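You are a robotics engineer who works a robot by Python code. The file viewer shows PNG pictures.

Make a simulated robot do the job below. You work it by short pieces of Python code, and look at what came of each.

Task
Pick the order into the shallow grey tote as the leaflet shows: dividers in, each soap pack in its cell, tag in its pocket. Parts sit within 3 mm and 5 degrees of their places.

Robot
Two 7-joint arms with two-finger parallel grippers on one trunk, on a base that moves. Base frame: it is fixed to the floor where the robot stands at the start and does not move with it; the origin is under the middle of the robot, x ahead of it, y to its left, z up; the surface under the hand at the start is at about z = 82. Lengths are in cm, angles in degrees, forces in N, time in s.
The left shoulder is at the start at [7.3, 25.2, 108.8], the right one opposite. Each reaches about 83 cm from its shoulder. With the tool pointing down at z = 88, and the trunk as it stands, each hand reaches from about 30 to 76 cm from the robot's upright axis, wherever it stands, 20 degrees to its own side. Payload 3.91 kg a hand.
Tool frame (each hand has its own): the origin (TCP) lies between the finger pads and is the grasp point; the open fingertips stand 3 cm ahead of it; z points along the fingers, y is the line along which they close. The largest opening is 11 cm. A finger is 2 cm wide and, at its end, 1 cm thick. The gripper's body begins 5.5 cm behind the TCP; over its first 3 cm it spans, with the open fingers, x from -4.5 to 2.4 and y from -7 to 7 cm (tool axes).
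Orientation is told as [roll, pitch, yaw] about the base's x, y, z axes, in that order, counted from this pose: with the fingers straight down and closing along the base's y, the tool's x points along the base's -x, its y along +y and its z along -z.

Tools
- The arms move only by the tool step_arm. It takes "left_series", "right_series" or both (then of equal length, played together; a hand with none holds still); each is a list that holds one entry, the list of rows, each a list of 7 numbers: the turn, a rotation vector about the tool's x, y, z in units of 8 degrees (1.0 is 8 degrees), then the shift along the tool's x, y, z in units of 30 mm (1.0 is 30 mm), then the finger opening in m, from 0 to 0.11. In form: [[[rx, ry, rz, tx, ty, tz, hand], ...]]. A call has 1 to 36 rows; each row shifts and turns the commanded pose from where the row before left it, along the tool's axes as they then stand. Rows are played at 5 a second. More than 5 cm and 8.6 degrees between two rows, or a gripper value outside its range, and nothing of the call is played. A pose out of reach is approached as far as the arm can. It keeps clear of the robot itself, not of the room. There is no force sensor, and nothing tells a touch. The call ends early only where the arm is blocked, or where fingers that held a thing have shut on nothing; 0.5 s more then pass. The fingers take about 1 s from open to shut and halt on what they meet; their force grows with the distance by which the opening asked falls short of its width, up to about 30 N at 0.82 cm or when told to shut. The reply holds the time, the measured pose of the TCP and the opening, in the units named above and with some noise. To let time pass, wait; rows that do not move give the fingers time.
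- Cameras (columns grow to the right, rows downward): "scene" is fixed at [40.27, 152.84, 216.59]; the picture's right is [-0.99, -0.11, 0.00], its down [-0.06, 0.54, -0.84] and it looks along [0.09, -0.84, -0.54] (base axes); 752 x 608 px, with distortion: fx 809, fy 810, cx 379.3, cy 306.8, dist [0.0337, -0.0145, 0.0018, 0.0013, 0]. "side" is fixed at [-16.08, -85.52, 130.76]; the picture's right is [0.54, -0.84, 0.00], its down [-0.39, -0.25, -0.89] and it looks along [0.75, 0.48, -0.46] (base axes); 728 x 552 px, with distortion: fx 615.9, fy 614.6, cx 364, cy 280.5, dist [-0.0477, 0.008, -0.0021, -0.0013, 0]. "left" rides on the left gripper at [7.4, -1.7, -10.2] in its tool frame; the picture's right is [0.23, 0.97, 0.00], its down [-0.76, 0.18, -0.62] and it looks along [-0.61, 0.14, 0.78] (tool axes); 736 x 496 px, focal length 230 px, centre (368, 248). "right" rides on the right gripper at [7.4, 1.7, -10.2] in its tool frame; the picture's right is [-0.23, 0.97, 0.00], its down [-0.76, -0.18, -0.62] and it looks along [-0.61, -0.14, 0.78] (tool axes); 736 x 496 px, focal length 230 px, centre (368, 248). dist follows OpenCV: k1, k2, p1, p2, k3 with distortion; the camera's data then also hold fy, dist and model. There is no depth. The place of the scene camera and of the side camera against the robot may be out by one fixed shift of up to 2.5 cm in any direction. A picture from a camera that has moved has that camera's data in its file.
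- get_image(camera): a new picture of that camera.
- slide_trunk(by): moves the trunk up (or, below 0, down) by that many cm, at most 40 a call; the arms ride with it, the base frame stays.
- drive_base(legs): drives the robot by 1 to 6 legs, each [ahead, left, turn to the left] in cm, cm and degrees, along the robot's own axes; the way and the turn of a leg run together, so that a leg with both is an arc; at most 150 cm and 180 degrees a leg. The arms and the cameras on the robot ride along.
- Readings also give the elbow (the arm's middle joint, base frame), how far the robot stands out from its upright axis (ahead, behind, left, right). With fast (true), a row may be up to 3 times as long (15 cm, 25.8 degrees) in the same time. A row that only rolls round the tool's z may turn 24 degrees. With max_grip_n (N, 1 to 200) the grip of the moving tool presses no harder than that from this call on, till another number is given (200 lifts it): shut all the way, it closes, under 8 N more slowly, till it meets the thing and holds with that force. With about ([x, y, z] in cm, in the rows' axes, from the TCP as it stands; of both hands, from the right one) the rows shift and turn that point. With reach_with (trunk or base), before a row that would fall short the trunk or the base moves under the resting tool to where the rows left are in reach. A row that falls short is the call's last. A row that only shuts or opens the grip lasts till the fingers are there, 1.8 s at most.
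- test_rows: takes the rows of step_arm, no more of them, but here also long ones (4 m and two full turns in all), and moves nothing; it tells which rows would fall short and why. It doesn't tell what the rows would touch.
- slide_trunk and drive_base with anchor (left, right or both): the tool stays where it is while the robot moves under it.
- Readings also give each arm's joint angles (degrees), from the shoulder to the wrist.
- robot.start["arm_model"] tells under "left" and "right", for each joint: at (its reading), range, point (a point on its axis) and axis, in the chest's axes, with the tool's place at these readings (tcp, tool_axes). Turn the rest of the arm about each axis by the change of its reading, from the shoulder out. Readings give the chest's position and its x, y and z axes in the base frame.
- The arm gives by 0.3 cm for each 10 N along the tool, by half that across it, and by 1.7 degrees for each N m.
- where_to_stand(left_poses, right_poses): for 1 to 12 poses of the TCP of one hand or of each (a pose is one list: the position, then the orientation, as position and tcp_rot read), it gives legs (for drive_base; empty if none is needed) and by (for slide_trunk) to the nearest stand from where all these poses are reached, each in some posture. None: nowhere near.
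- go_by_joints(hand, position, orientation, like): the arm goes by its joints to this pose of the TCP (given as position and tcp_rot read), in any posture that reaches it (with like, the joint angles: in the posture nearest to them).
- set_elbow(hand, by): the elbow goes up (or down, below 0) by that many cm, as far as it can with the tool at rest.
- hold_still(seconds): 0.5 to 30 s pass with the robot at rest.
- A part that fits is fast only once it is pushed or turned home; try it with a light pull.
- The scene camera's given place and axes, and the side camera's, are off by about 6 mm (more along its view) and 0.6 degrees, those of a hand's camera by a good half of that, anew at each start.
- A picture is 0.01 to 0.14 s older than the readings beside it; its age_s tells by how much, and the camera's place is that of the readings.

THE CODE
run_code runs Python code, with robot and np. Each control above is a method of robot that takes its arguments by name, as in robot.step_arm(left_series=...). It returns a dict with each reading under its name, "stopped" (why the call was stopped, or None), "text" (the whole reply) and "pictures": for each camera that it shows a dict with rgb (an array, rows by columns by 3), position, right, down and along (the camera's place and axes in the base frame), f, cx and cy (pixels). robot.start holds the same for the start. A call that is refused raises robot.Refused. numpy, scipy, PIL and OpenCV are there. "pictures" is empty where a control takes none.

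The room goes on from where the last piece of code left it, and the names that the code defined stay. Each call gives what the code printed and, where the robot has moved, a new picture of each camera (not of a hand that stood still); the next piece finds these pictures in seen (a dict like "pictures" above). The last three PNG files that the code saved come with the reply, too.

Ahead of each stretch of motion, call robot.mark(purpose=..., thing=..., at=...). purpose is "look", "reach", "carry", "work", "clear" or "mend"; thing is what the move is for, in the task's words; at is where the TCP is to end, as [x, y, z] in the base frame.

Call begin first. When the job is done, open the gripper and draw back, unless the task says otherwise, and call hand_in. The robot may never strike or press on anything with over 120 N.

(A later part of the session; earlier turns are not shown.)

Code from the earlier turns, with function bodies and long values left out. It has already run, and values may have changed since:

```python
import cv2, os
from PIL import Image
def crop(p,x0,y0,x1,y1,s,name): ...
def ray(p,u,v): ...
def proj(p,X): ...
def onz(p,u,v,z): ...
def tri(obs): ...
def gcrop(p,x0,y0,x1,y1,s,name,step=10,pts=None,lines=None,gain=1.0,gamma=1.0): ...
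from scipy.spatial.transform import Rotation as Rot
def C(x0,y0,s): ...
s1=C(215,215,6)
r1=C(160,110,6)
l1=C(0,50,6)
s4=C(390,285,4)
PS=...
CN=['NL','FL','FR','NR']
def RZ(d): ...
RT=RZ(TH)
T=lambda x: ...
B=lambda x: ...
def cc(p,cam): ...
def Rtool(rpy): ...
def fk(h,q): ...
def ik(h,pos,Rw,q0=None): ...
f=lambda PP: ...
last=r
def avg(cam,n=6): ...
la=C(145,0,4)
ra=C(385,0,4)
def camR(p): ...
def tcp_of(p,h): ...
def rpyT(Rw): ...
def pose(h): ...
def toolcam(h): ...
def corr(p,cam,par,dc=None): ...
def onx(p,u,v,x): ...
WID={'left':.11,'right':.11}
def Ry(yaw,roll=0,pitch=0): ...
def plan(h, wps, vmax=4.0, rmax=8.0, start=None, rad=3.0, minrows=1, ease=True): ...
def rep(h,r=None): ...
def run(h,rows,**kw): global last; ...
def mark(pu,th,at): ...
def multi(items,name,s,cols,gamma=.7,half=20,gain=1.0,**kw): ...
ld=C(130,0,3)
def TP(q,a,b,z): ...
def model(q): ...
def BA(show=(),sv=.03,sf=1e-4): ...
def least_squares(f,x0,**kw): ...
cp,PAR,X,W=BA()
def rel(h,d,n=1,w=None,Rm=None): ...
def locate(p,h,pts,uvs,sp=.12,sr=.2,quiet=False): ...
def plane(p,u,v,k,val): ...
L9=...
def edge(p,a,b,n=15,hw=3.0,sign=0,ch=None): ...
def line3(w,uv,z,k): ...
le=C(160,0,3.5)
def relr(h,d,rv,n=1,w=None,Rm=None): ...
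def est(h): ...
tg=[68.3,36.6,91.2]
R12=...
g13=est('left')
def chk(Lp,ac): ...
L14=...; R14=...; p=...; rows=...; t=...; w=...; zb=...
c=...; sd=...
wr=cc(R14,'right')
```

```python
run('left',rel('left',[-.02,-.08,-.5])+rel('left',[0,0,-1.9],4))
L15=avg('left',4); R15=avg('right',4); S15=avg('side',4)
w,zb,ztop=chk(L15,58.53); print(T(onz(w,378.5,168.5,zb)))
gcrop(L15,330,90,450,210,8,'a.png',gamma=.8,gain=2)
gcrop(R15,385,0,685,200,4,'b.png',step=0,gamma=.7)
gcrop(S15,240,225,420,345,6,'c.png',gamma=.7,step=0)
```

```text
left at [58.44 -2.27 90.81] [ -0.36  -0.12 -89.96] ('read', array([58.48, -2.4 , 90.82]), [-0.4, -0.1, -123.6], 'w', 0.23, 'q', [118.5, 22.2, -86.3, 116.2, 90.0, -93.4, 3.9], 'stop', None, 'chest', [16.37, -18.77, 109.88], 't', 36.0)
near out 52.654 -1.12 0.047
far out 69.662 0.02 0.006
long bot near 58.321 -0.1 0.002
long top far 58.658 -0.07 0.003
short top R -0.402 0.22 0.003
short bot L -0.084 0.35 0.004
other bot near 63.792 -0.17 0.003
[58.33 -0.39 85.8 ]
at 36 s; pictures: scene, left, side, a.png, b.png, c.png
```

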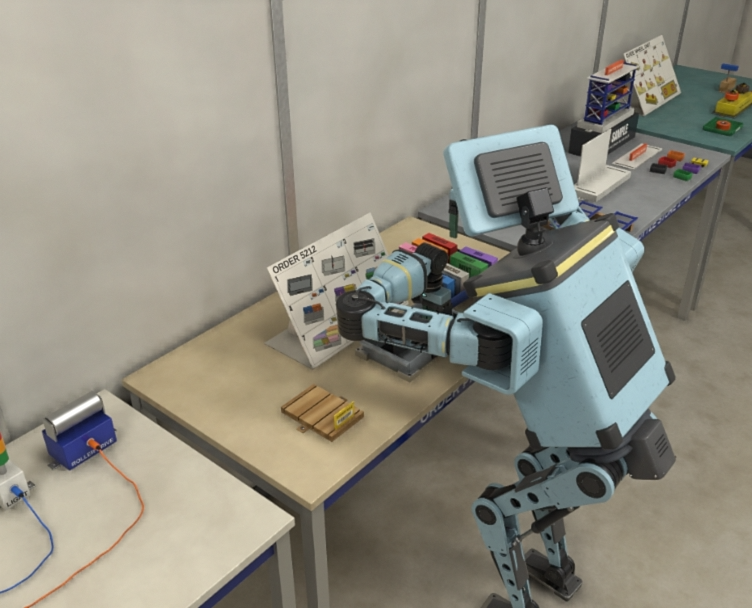

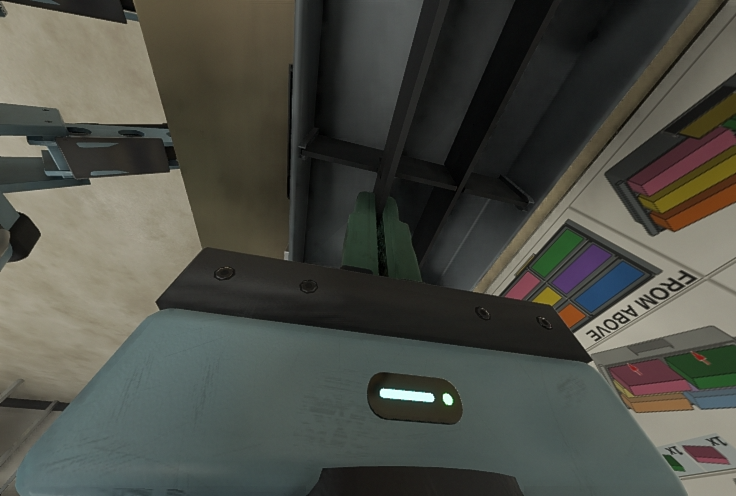

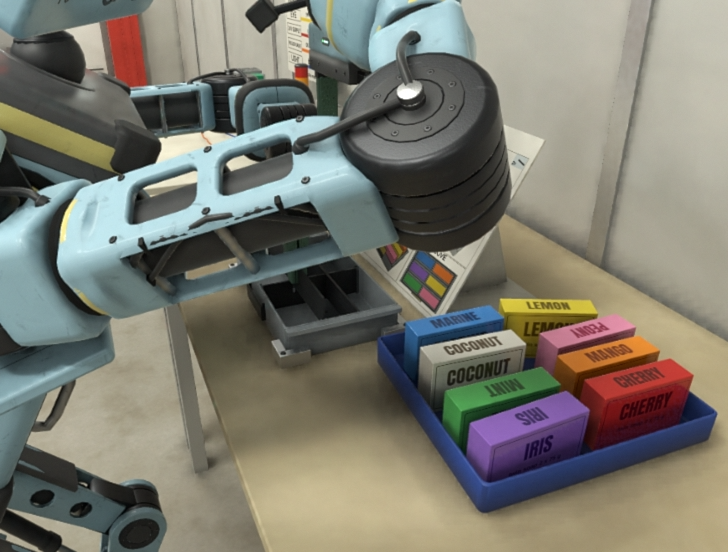

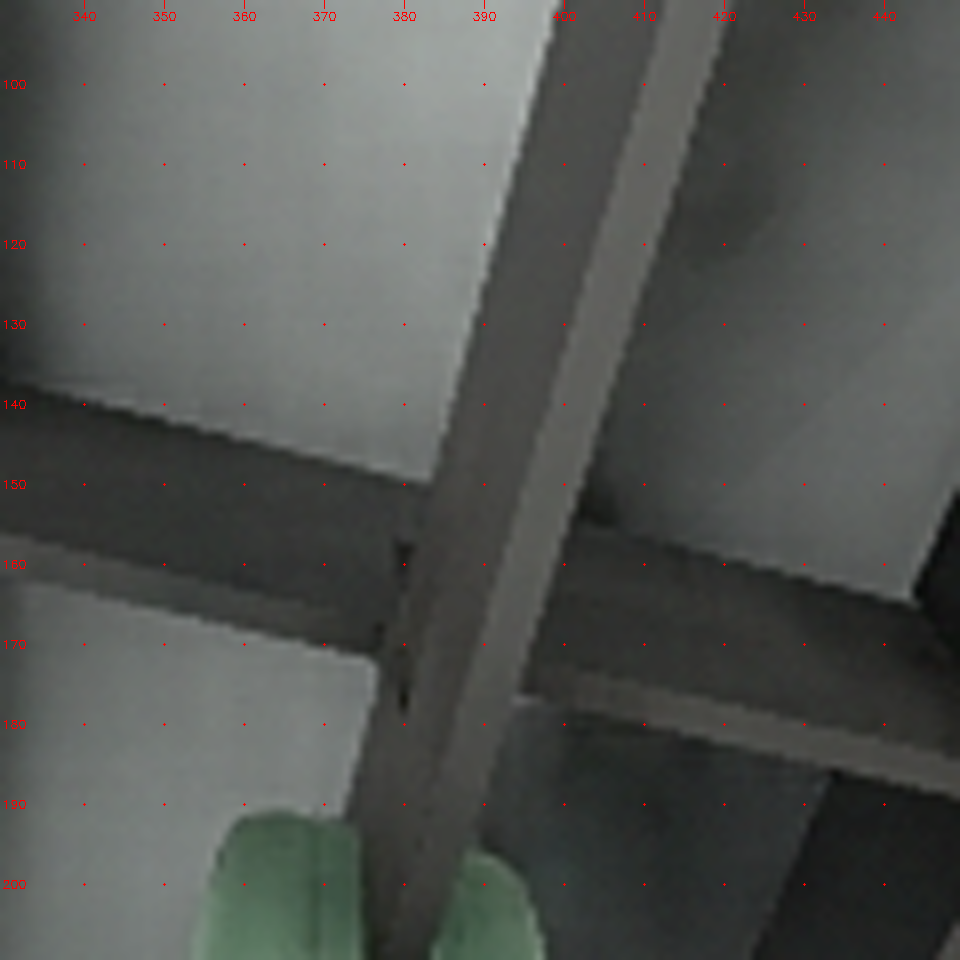

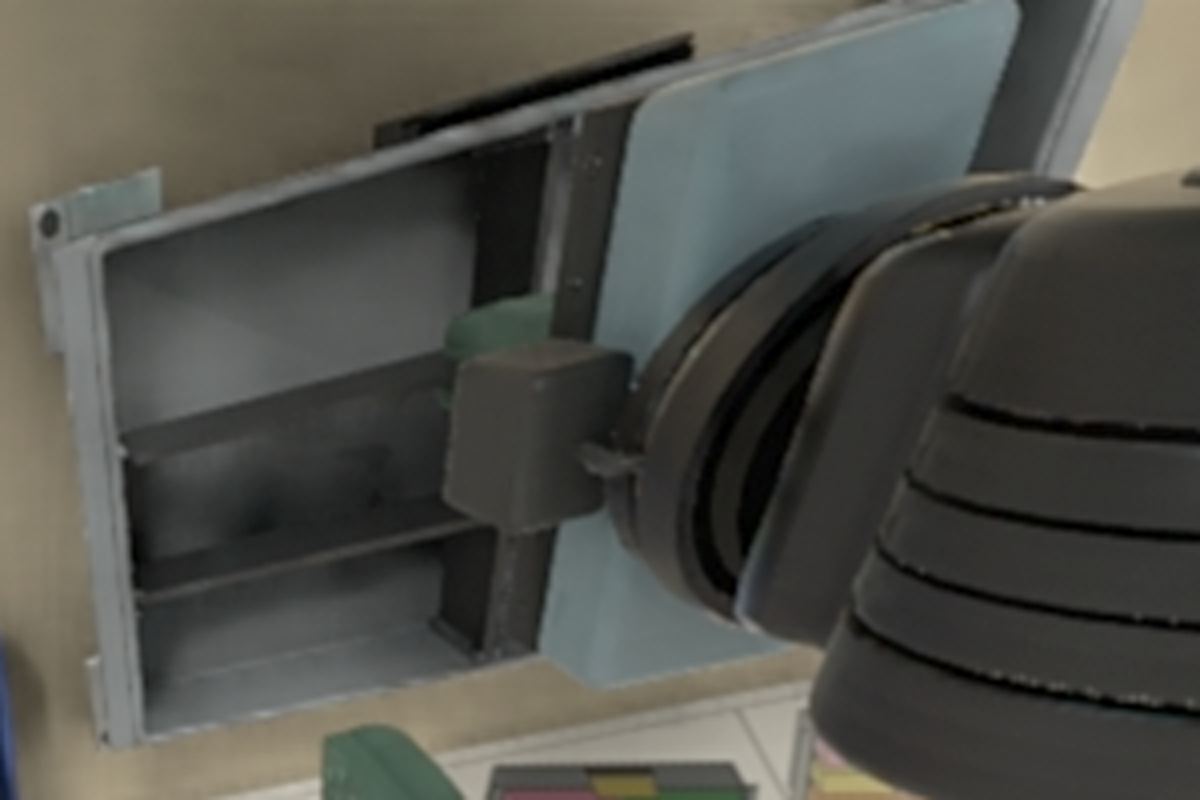

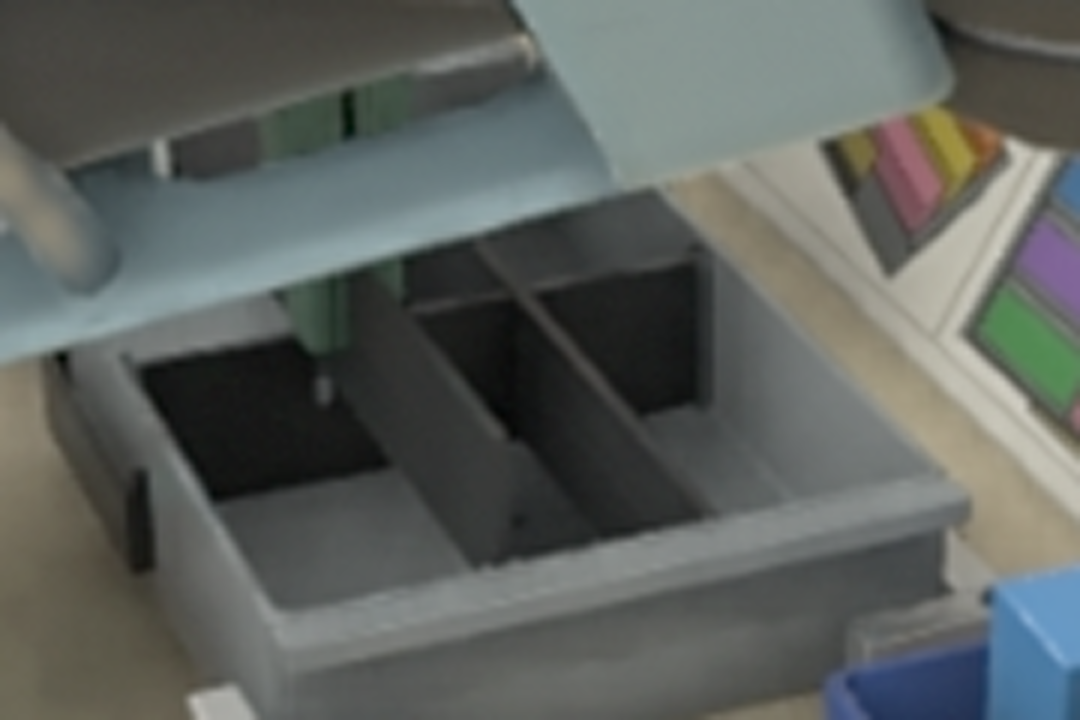

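```python
mark('work','second long divider',[58.46,-2.35,87.1])
run('left',rel('left',[0,-.02,-.7],1)+rel('left',[0,0,-2.4],4)+rel('left',[0,0,-.65],2))
L16=avg('left',4); R16=avg('right',4); S16=avg('side',4)
gcrop(L16,330,110,500,230,7,'a.png',gamma=.8,gain=2)
gcrop(R16,385,0,685,200,4,'b.png',step=0,gamma=.7)
gcrop(S16,240,225,420,345,6,'c.png',gamma=.7,step=0)
```

```text
left at [58.42 -2.27 87.27] [ -0.27  -0.11 -90.04] ('read', array([58.52, -2.39, 87.08]), [-0.3, -0.1, -123.5], 'w', 0.23, 'q', [115.7, 22.3, -89.8, 116.1, 85.5, -90.4, 3.7], 'stop', None, 'chest', [16.44, -18.95, 109.89], 't', 37.6)
at 38 s; pictures: scene, left, side, a.png, b.png, c.png
```

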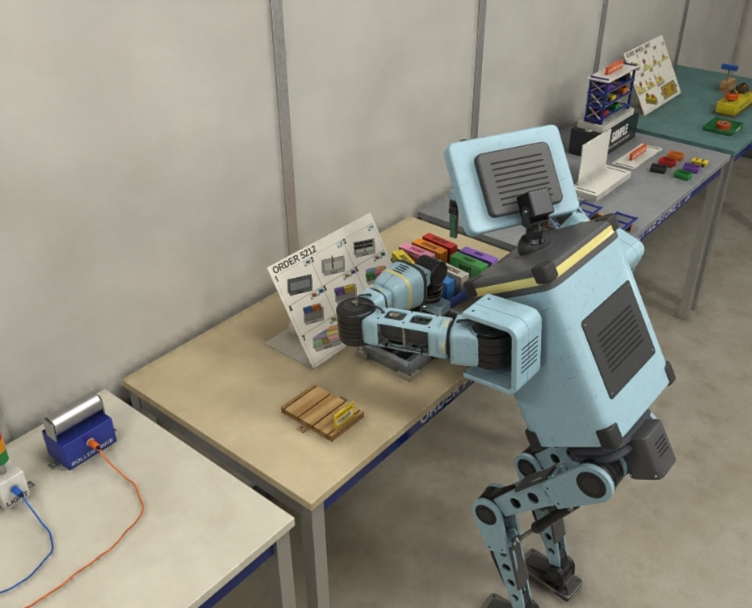

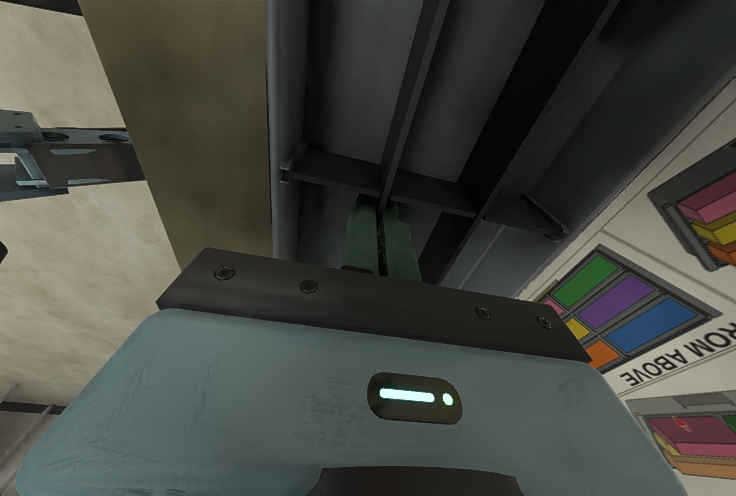

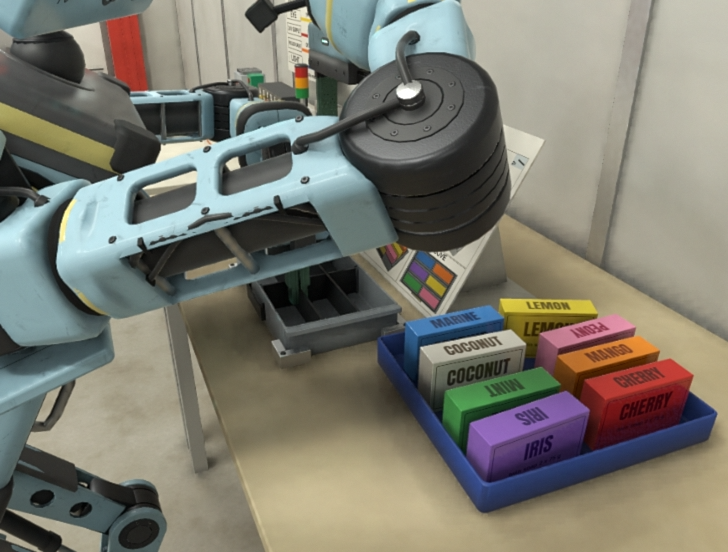

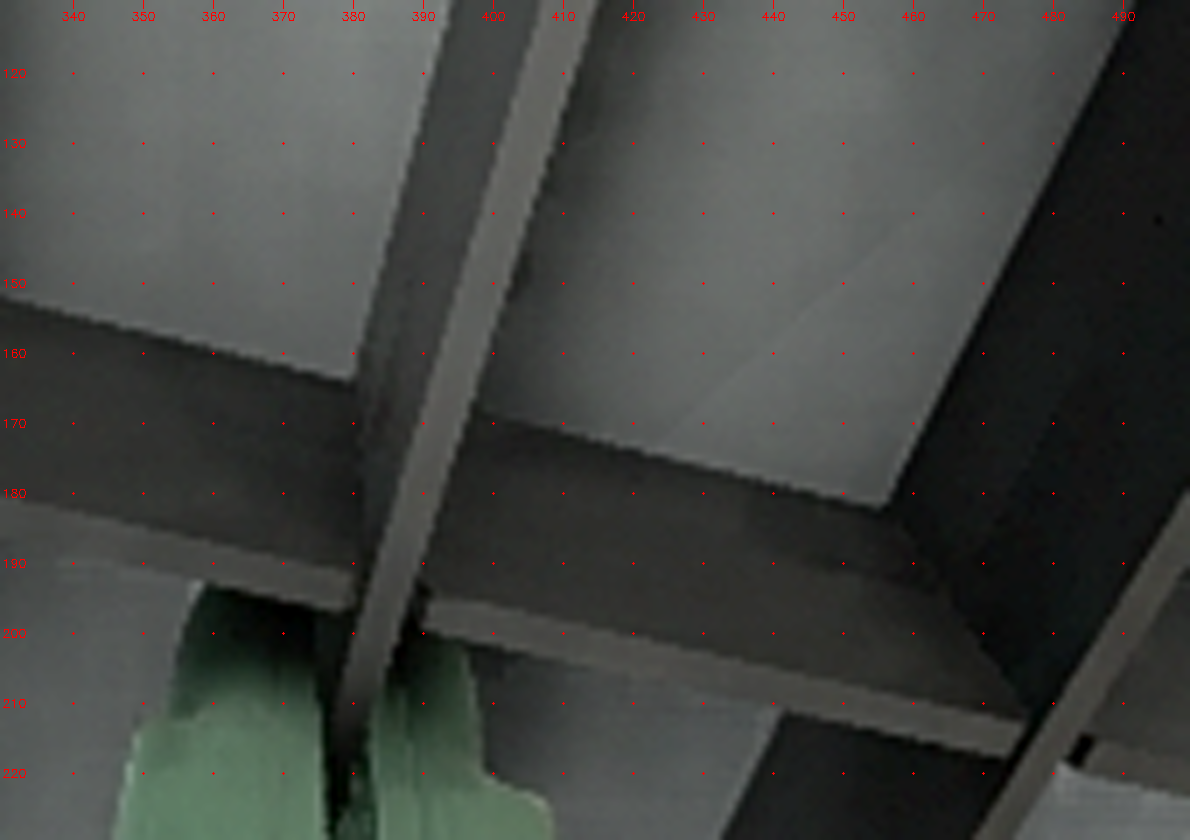

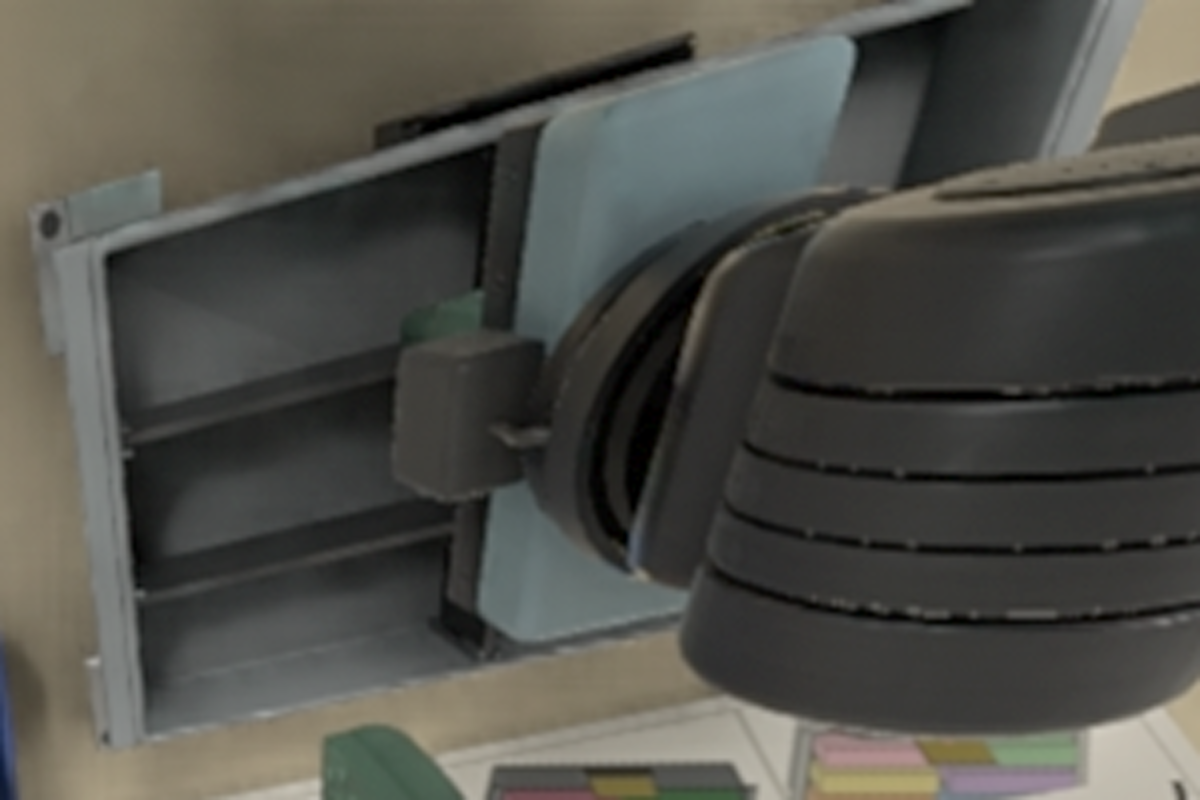

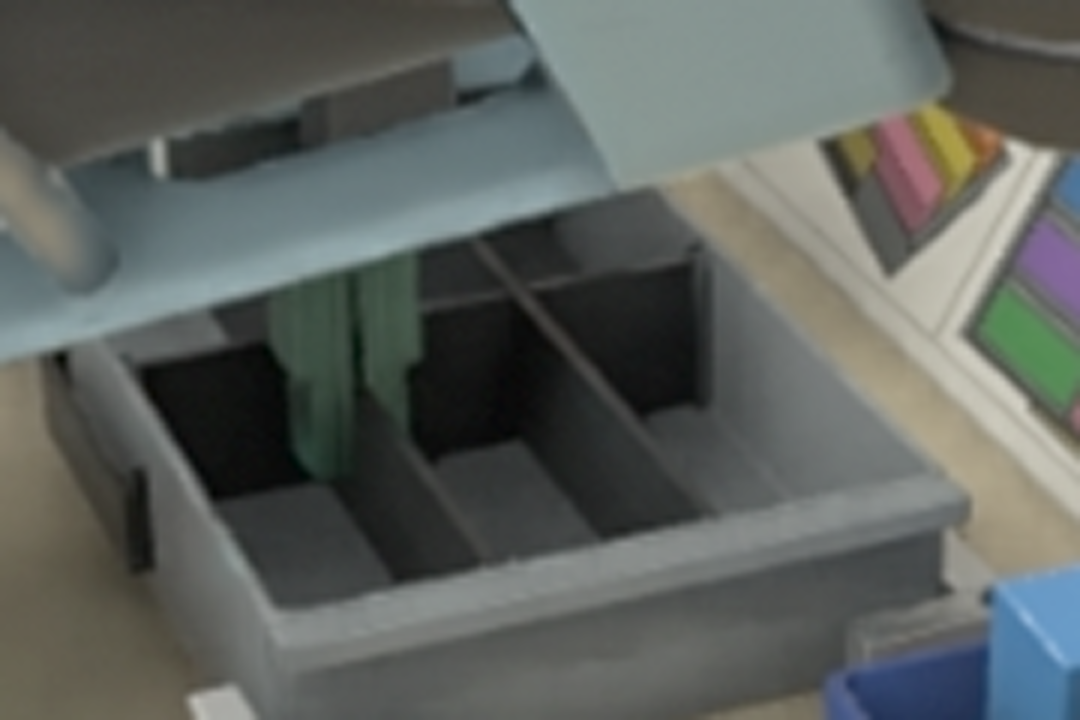

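```python
for n,o in {'pkR top':[(W['l4'],*ld(642,33)),(W['l1'],*la(542,146)),(W['side'],*s1(279,545))],'pkL top':[(W['l4'],*ld(1033,162)),(W['l1'],*la(854,240)),(W['r1'],*ra(692,38)),(W['l0'],*l1(165,283)),(W['side'],*s1(194,415))],
 'pkR bot':[(W['r0'],*r1(600,276)),(W['r1'],*ra(373,133)),(W['side'],*s1(283,633))],'pkL bot':[(W['r0'],*r1(877,375)),(W['l0'],*l1(293,268)),(W['side'],*s1(198,485))]}.items():
    x,e=tri(o); print(n,T(x),np.round(e,2))
print('side cheek top',plane(W['l0'],*l1(117,290),1,3.75),plane(W['side'],*s1(292,530),1,-4.2))
# leaflet plane
o=X['lfTL']; ex=X['lfTR']-o; ey=(X['lfBL']+X['lfBR']-X['lfTL']-X['lfTR'])/2
def rect(p,u0,u1,v0,v1,n=1100):
    m=int(n*(v1-v0)*np.linalg.norm(ey)/((u1-u0)*np.linalg.norm(ex)))
    uu,vv=np.meshgrid(np.linspace(u0,u1,n),np.linspace(v0,v1,m))
    q=proj(p,o+uu.reshape(-1,1)*ex+vv.reshape(-1,1)*ey).reshape(m,n,2).astype(np.float32)
    im=cv2.remap(p['rgb'],q[...,0],q[...,1],cv2.INTER_CUBIC); return (255*(im/255.)**.7).astype(np.uint8)
Image.fromarray(rect(cc(L9,'left'),.64,1.01,.66,1.01)).save('a.png')
Image.fromarray(rect(cc(L14,'left'),.3,.7,.66,1.01)).save('b.png')
Image.fromarray(rect(cc(R12,'right'),0,1,0,1,1400)).save('c.png')
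```

```text
pkR top [52.39 -4.19 85.51] [0.02 0.06 0.04]
pkL top [52.36  3.74 85.3 ] [0.01 0.06 0.02 0.11 0.07]
pkR bot [52.38 -4.2  83.06] [0.04 0.05 0.04]
pkL bot [52.33  3.73 83.19] [0.08 0.05 0.06]
side cheek top [52.49  3.75 86.14] [52.77 -4.2  85.85]
at 38 s; pictures: a.png, b.png, c.png
```

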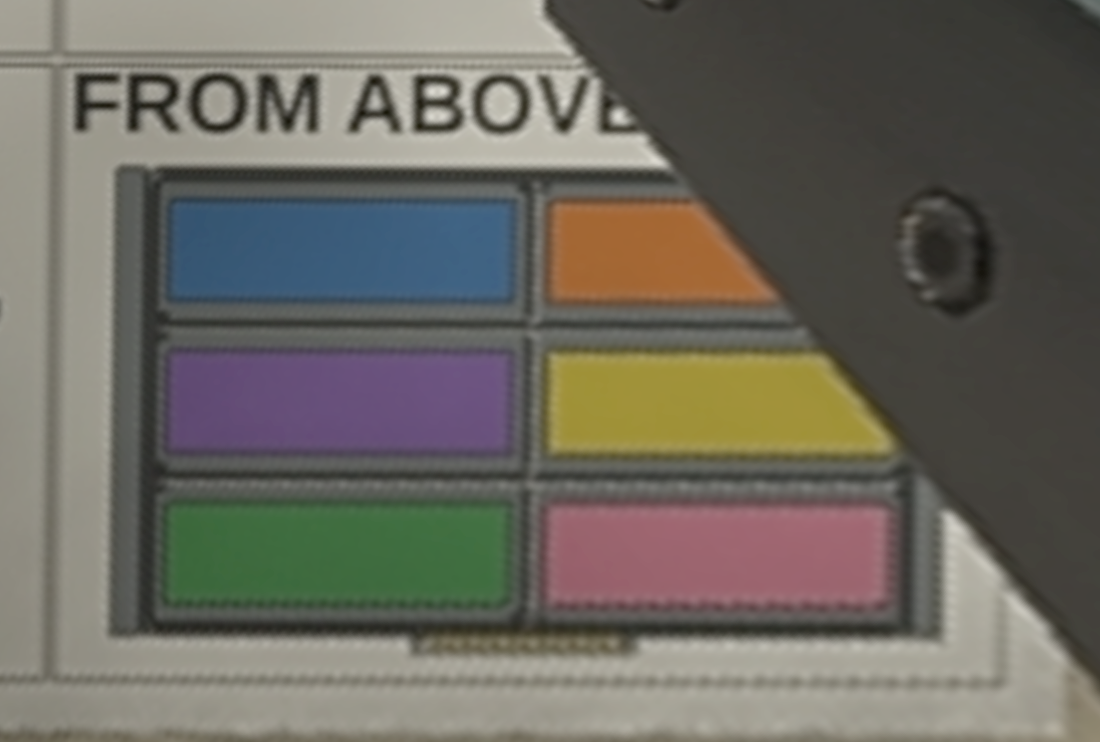

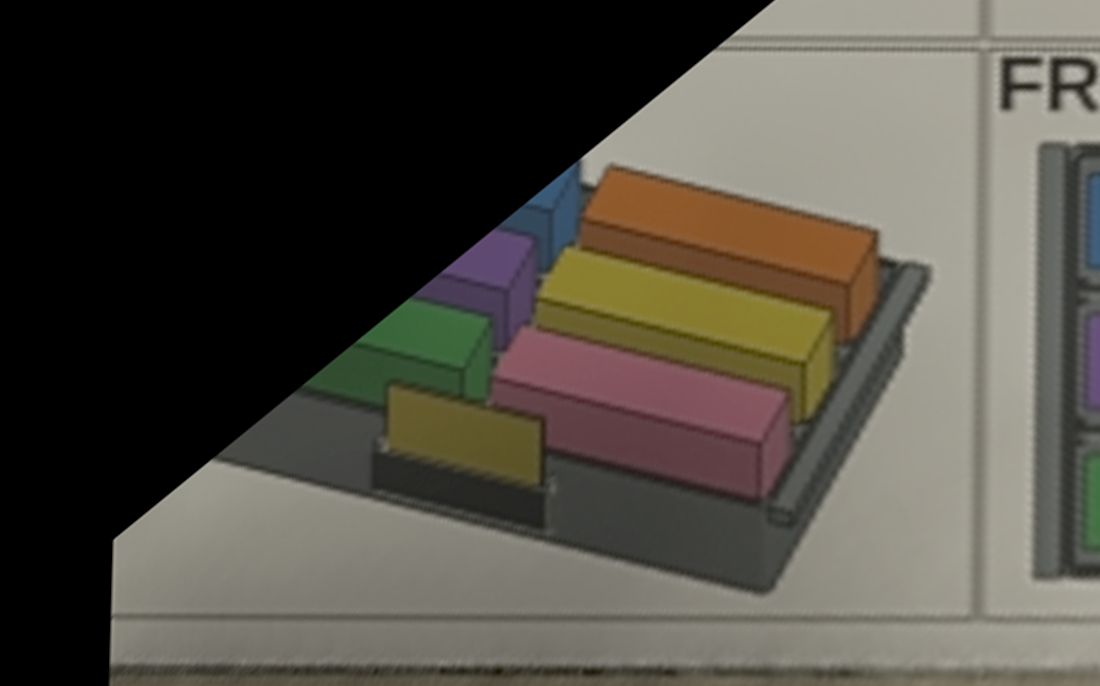

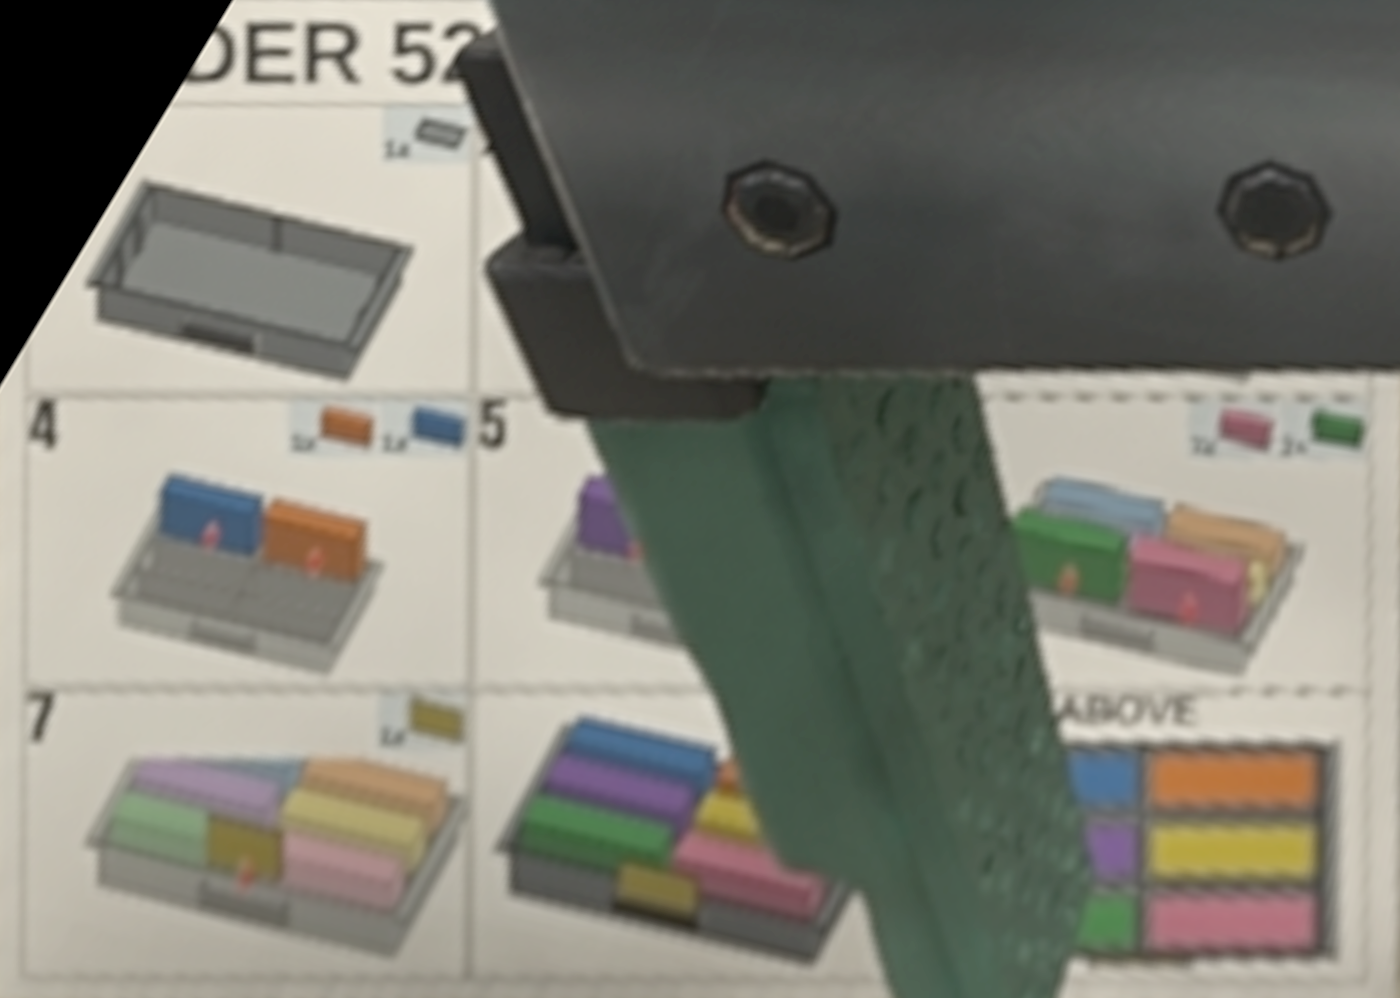

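```python
PK={}
for k in PS:
    q=np.array([T(X[k+c]) if k+c in X else T(onz(W['side'],*s4(*PS[k][i]),PAR['zp'])) for i,c in enumerate(CN)])
    Lv=(q[1]-q[0]+q[2]-q[3])/2; Wd=(q[0]-q[3]+q[1]-q[2])/2
    PK[k]=np.r_[q.mean(0)[:2],np.degrees(np.arctan2(Lv[1],Lv[0]))]; print(k,PK[k],np.linalg.norm(Lv).round(2),np.linalg.norm(Wd).round(2))
ZP=89.4
def corners(c,z=ZP,L=12.05,Wd=3.58):
    return np.array([B(np.array([c[0],c[1],z])+RZ(c[2])@np.array([sx*L/2,sy*Wd/2,0])) for sx,sy in ((-1,1),(1,1),(1,-1),(-1,-1))])
def plines(D=None):
    out=[]
    for k,c in (PK if D is None else D).items():
        q=corners(c); out+=[(q[i],q[(i+1)%4]) for i in range(4)]
    return out
def fixw(rows,w0):
    nxt=rows[-1][6]
    for r in rows[::-1]:
        if abs(r[6]-nxt)<.0035: r[6]=nxt
        elif abs(r[6]-w0)<.0035: r[6]=w0; nxt=w0
        else: nxt=r[6]
    return rows
p,_=est('left')
mark('clear','second long divider',[p[0],p[1],93])
run('left',rel('left',[0,0,.2],1,.02)+rel('left',[0,0,0],1,.02))
rl=fixw(plan('left',[([p[0],p[1],94],Ry(-90),.02),([53.22,38.6,94.5],Ry(-90),.02),([53.22,38.83,93],Ry(-90),.02)],rad=2.5,start=(est('left')[0],Ry(-90,-.25,-.1))),.02)
c=PK['orange']
rr=fixw(plan('right',[([c[0]-.5,c[1],98],Ry(c[2]),.042),([c[0],c[1],94],Ry(c[2]),.042)],minrows=len(rl),start=est('right')),.11)
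print(len(rl),len(rr))
t=robot.test_rows(left_series=[rl],right_series=[rr]); print(t['text'])
if 'every row' in t['text'] and 'short' not in t['text']:
    mark('reach','orange soap pack (MANGO)',[c[0],c[1],90.1])
    last=robot.step_arm(left_series=[rl],right_series=[rr]); WID['left']=.02; WID['right']=.042; rep('left',last); rep('right',last)
    R17=avg('right',5)
    gcrop(cc(R17,'right'),170,0,570,330,3.5,'a.png',step=0,gamma=.8,lines=plines())
```

```text
blue [ 72.29 -24.06  -2.92] 12.02 3.56
white [ 71.22 -30.02  -4.79] 12.06 3.58
green [ 69.72 -38.22  -2.81] 12.13 3.54
purple [ 69.53 -43.21   1.54] 12.13 3.57
yellow [ 85.39 -25.91 -25.44] 12.15 3.48
pink [ 86.14 -32.76  -1.31] 12.0 3.56
orange [ 84.82 -37.77  -2.84] 11.96 3.52
red [ 84.47 -42.82  -3.83] 12.08 3.56
left at [58.28 -2.06 87.01] [ -0.17   0.04 -89.93] ('read', array([58.44, -2.26, 87.  ]), [-0.2, 0.0, -123.5], 'w', 2.05, 'q', [115.7, 22.4, -89.9, 116.3, 85.4, -90.4, 3.8], 'stop', None, 'chest', [16.49, -18.95, 109.87], 't', 38.1)
15 15
every row is in reach
left at [53.03 38.66 93.14] [ -0.3   -0.22 -90.  ] ('read', array([53.15, 38.51, 93.13]), [-0.3, -0.1, -123.5], 'w', 2.05, 'q', [115.1, 95.5, -78.5, 126.7, 94.3, -94.7, -58.6], 'stop', None, 'chest', [16.48, -18.96, 109.86], 't', 41.6)
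right at [ 85.06 -37.77  94.03] [ 0.01  0.09 -2.69] ('read', array([ 85.04, -37.81,  94.1 ]), [-0.1, 0.0, -36.3], 'w', 4.2, 'q', [125.9, 32.1, -92.6, 54.8, -86.5, 92.8, -154.5], 'stop', None, 'chest', [16.48, -18.96, 109.86], 't', 41.6)
at 42 s; pictures: scene, right, left, side, a.png
```

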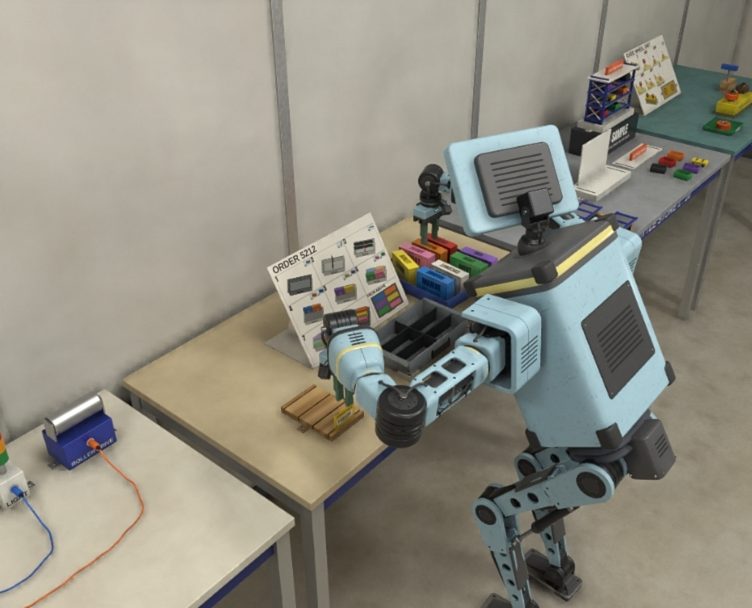

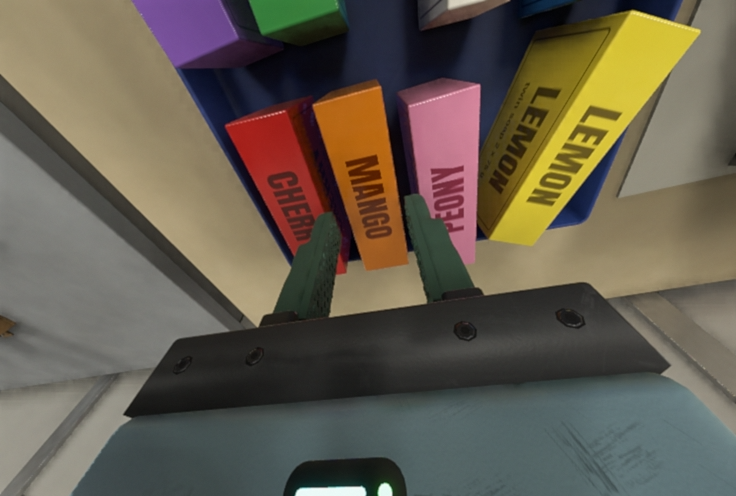

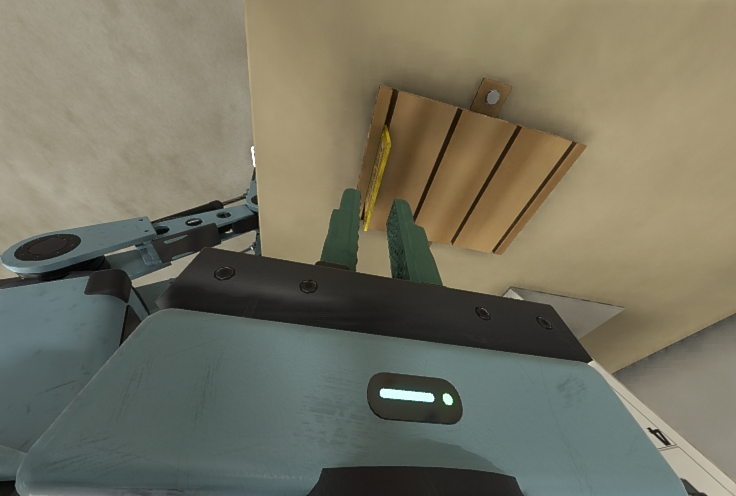

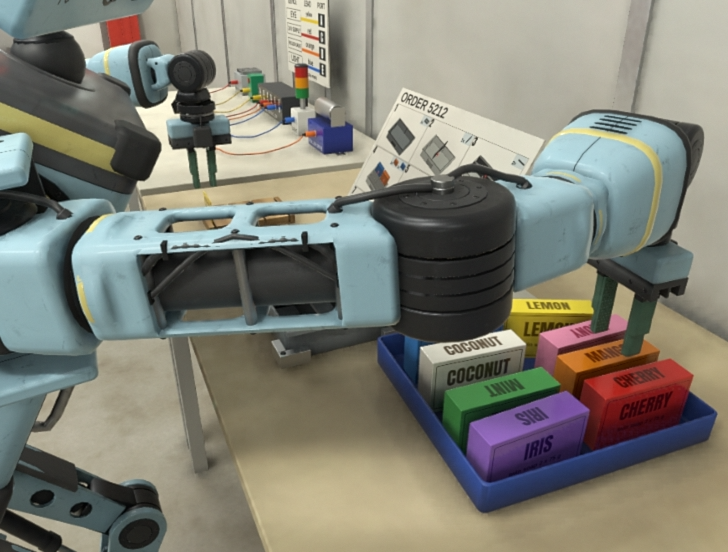

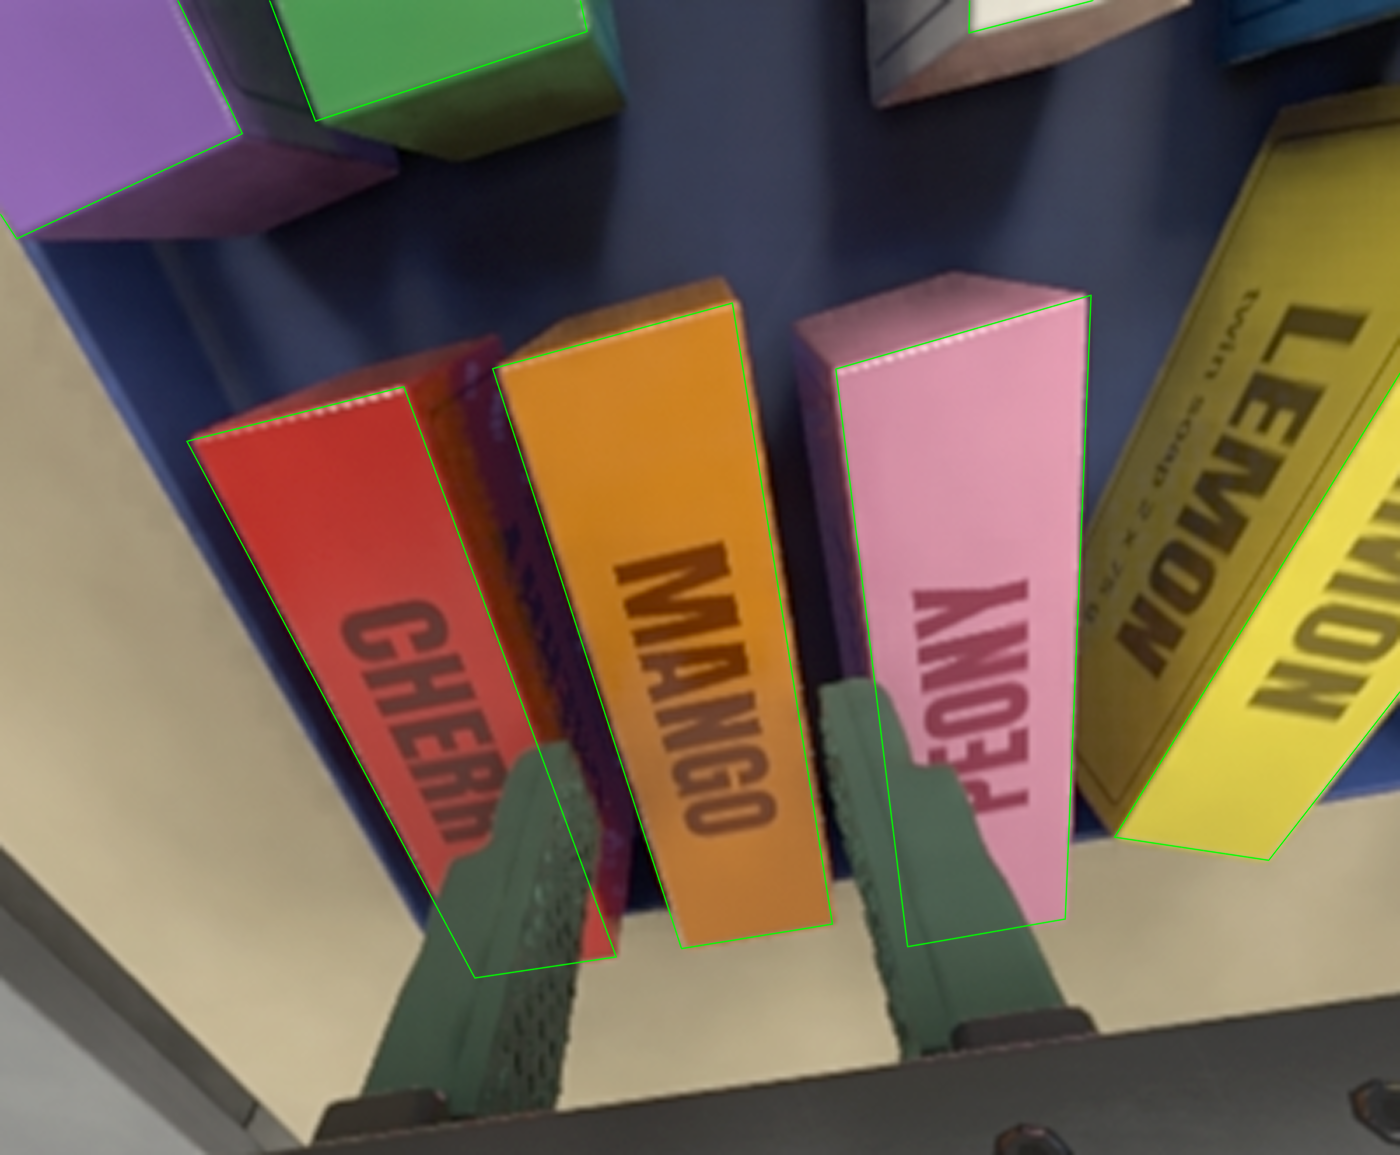

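```python
rb=C(170,0,3.5)
tc=cc(toolcam('right'),'right')
print([onz(tc,*rb(*uv),2.93) for uv in [(568,740),(600,825),(820,687)]],[onx(tc,*rb(*uv),1.0) for uv in [(515,765),(887,695)]])
def gaps(names,pR=None):
    p,Rm=pose('right') if pR is None else pR
    for k in names:
        q=(T(corners(PK[k]))-p)@Rm
        f=lambda a,b:[round(float(a[1]+(b[1]-a[1])*(x-a[0])/(b[0]-a[0])),2) for x in (-1,1)]
        print(k,'L',f(q[0],q[1]),'R',f(q[3],q[2]),'xc',q[:,0].mean().round(2))
gaps(['pink','orange','red'])
```

```text
[array([ 0.99, -2.15,  2.93]), array([-0.83, -2.14,  2.93]), array([1.01, 2.16, 2.93])] [array([ 1.  , -3.  ,  2.41]), array([1.  , 3.11, 2.24])]
pink L [6.85, 6.8] R [3.27, 3.22] xc -0.85
orange L [1.78, 1.78] R [-1.8, -1.8] xc 0.23
red L [-3.3, -3.26] R [-6.88, -6.84] xc 0.35
at 42 s; pictures: none, as the robot has not moved
```

```python
def grasp(k,dz=0.0):
    c=PK[k]; p,Rm=pose('right'); d=np.array([c[0],c[1],90.1+dz])-p
    run('right',rel('right',[d[0],d[1],-1.0],1)+rel('right',[0,0,d[2]+1.0],3))
    if abs(pose('right')[0][2]-90.1-dz)>.4: print('NOT DOWN'); return
    run('right',[[0,0,0,0,0,0,0.0]],max_grip_n=14)
grasp('orange')
R18=avg('right',5)
gcrop(cc(R18,'right'),170,0,570,330,3.5,'a.png',step=0,gamma=.8,lines=plines())
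```

```text
right at [ 84.75 -37.73  92.22] [ 1.83 -0.64 -2.73] ('read', array([ 84.82, -37.77,  92.32]), [1.8, -0.6, -36.3], 'w', 4.14, 'q', [123.6, 33.3, -91.8, 55.9, -86.4, 90.0, -154.6], 'stop', None, 'chest', [16.17, -18.5, 109.82], 't', 42.6)
NOT DOWN
at 43 s; pictures: scene, right, side, a.png
```

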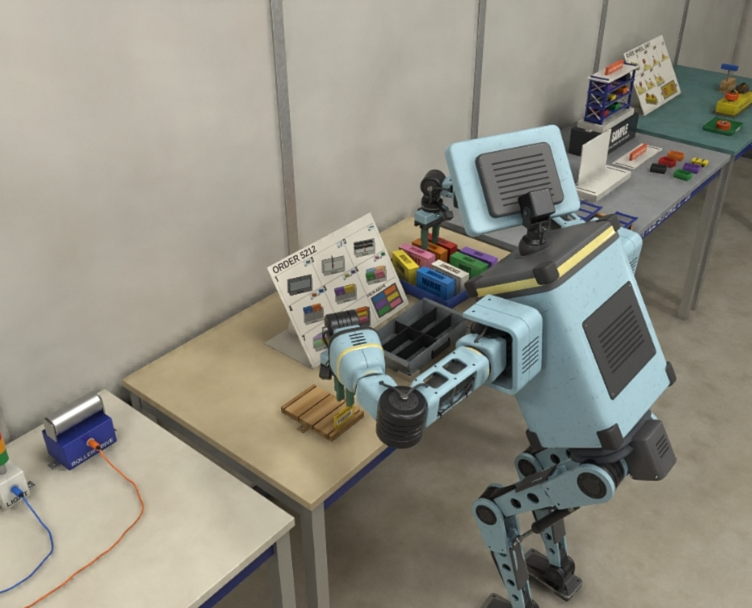

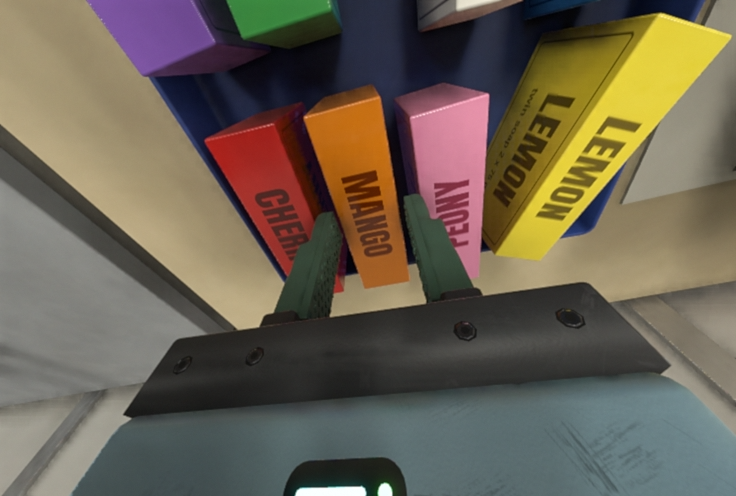

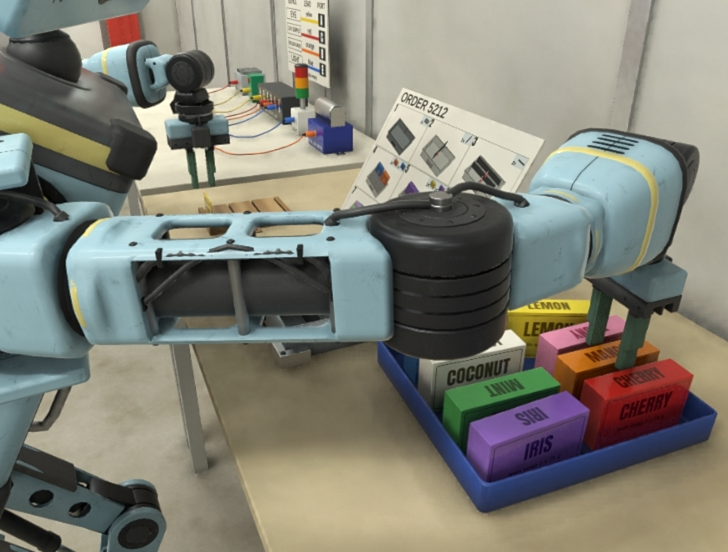

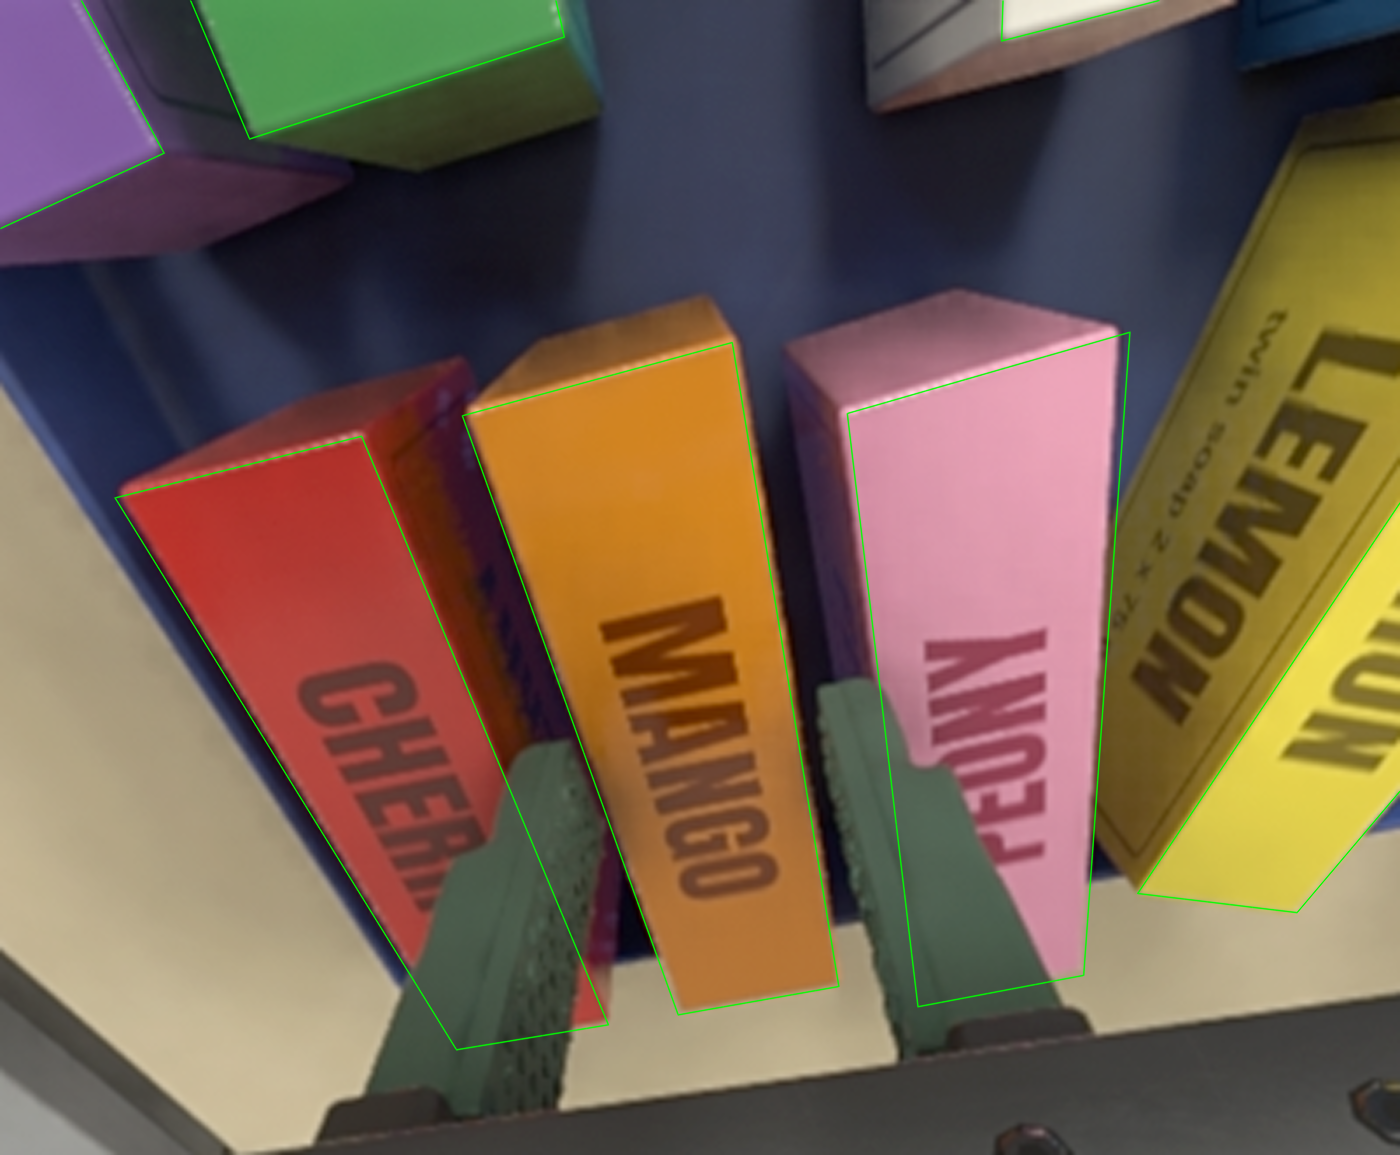

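```python
c=PK['orange']
mark('mend','orange soap pack (MANGO)',[c[0],c[1],92.9])
Rn=Ry(-2.7)
run('right',rel('right',[0,0,2.2],2,.042,Rn)+rel('right',[0,-.05,.65],1,.0388,Rn)+rel('right',[0,0,0],1,.0388,Rn))
R19=avg('right',5)
gcrop(cc(R19,'right'),260,60,520,310,5,'a.png',step=0,gamma=.8,lines=plines())
gaps(['pink','orange','red'])
```

```text
right at [ 84.85 -37.72  92.85] [ 0.15  0.08 -2.74] ('read', array([ 84.83, -37.83,  92.88]), [0.0, 0.0, -36.2], 'w', 3.86, 'q', [124.7, 32.8, -92.3, 56.3, -87.1, 91.8, -153.7], 'stop', None, 'chest', [16.43, -18.88, 109.85], 't', 43.6)
pink L [6.79, 6.74] R [3.21, 3.16] xc -1.05
orange L [1.72, 1.72] R [-1.86, -1.86] xc 0.02
red L [-3.36, -3.32] R [-6.94, -6.9] xc 0.14
at 44 s; pictures: scene, right, side, a.png
```

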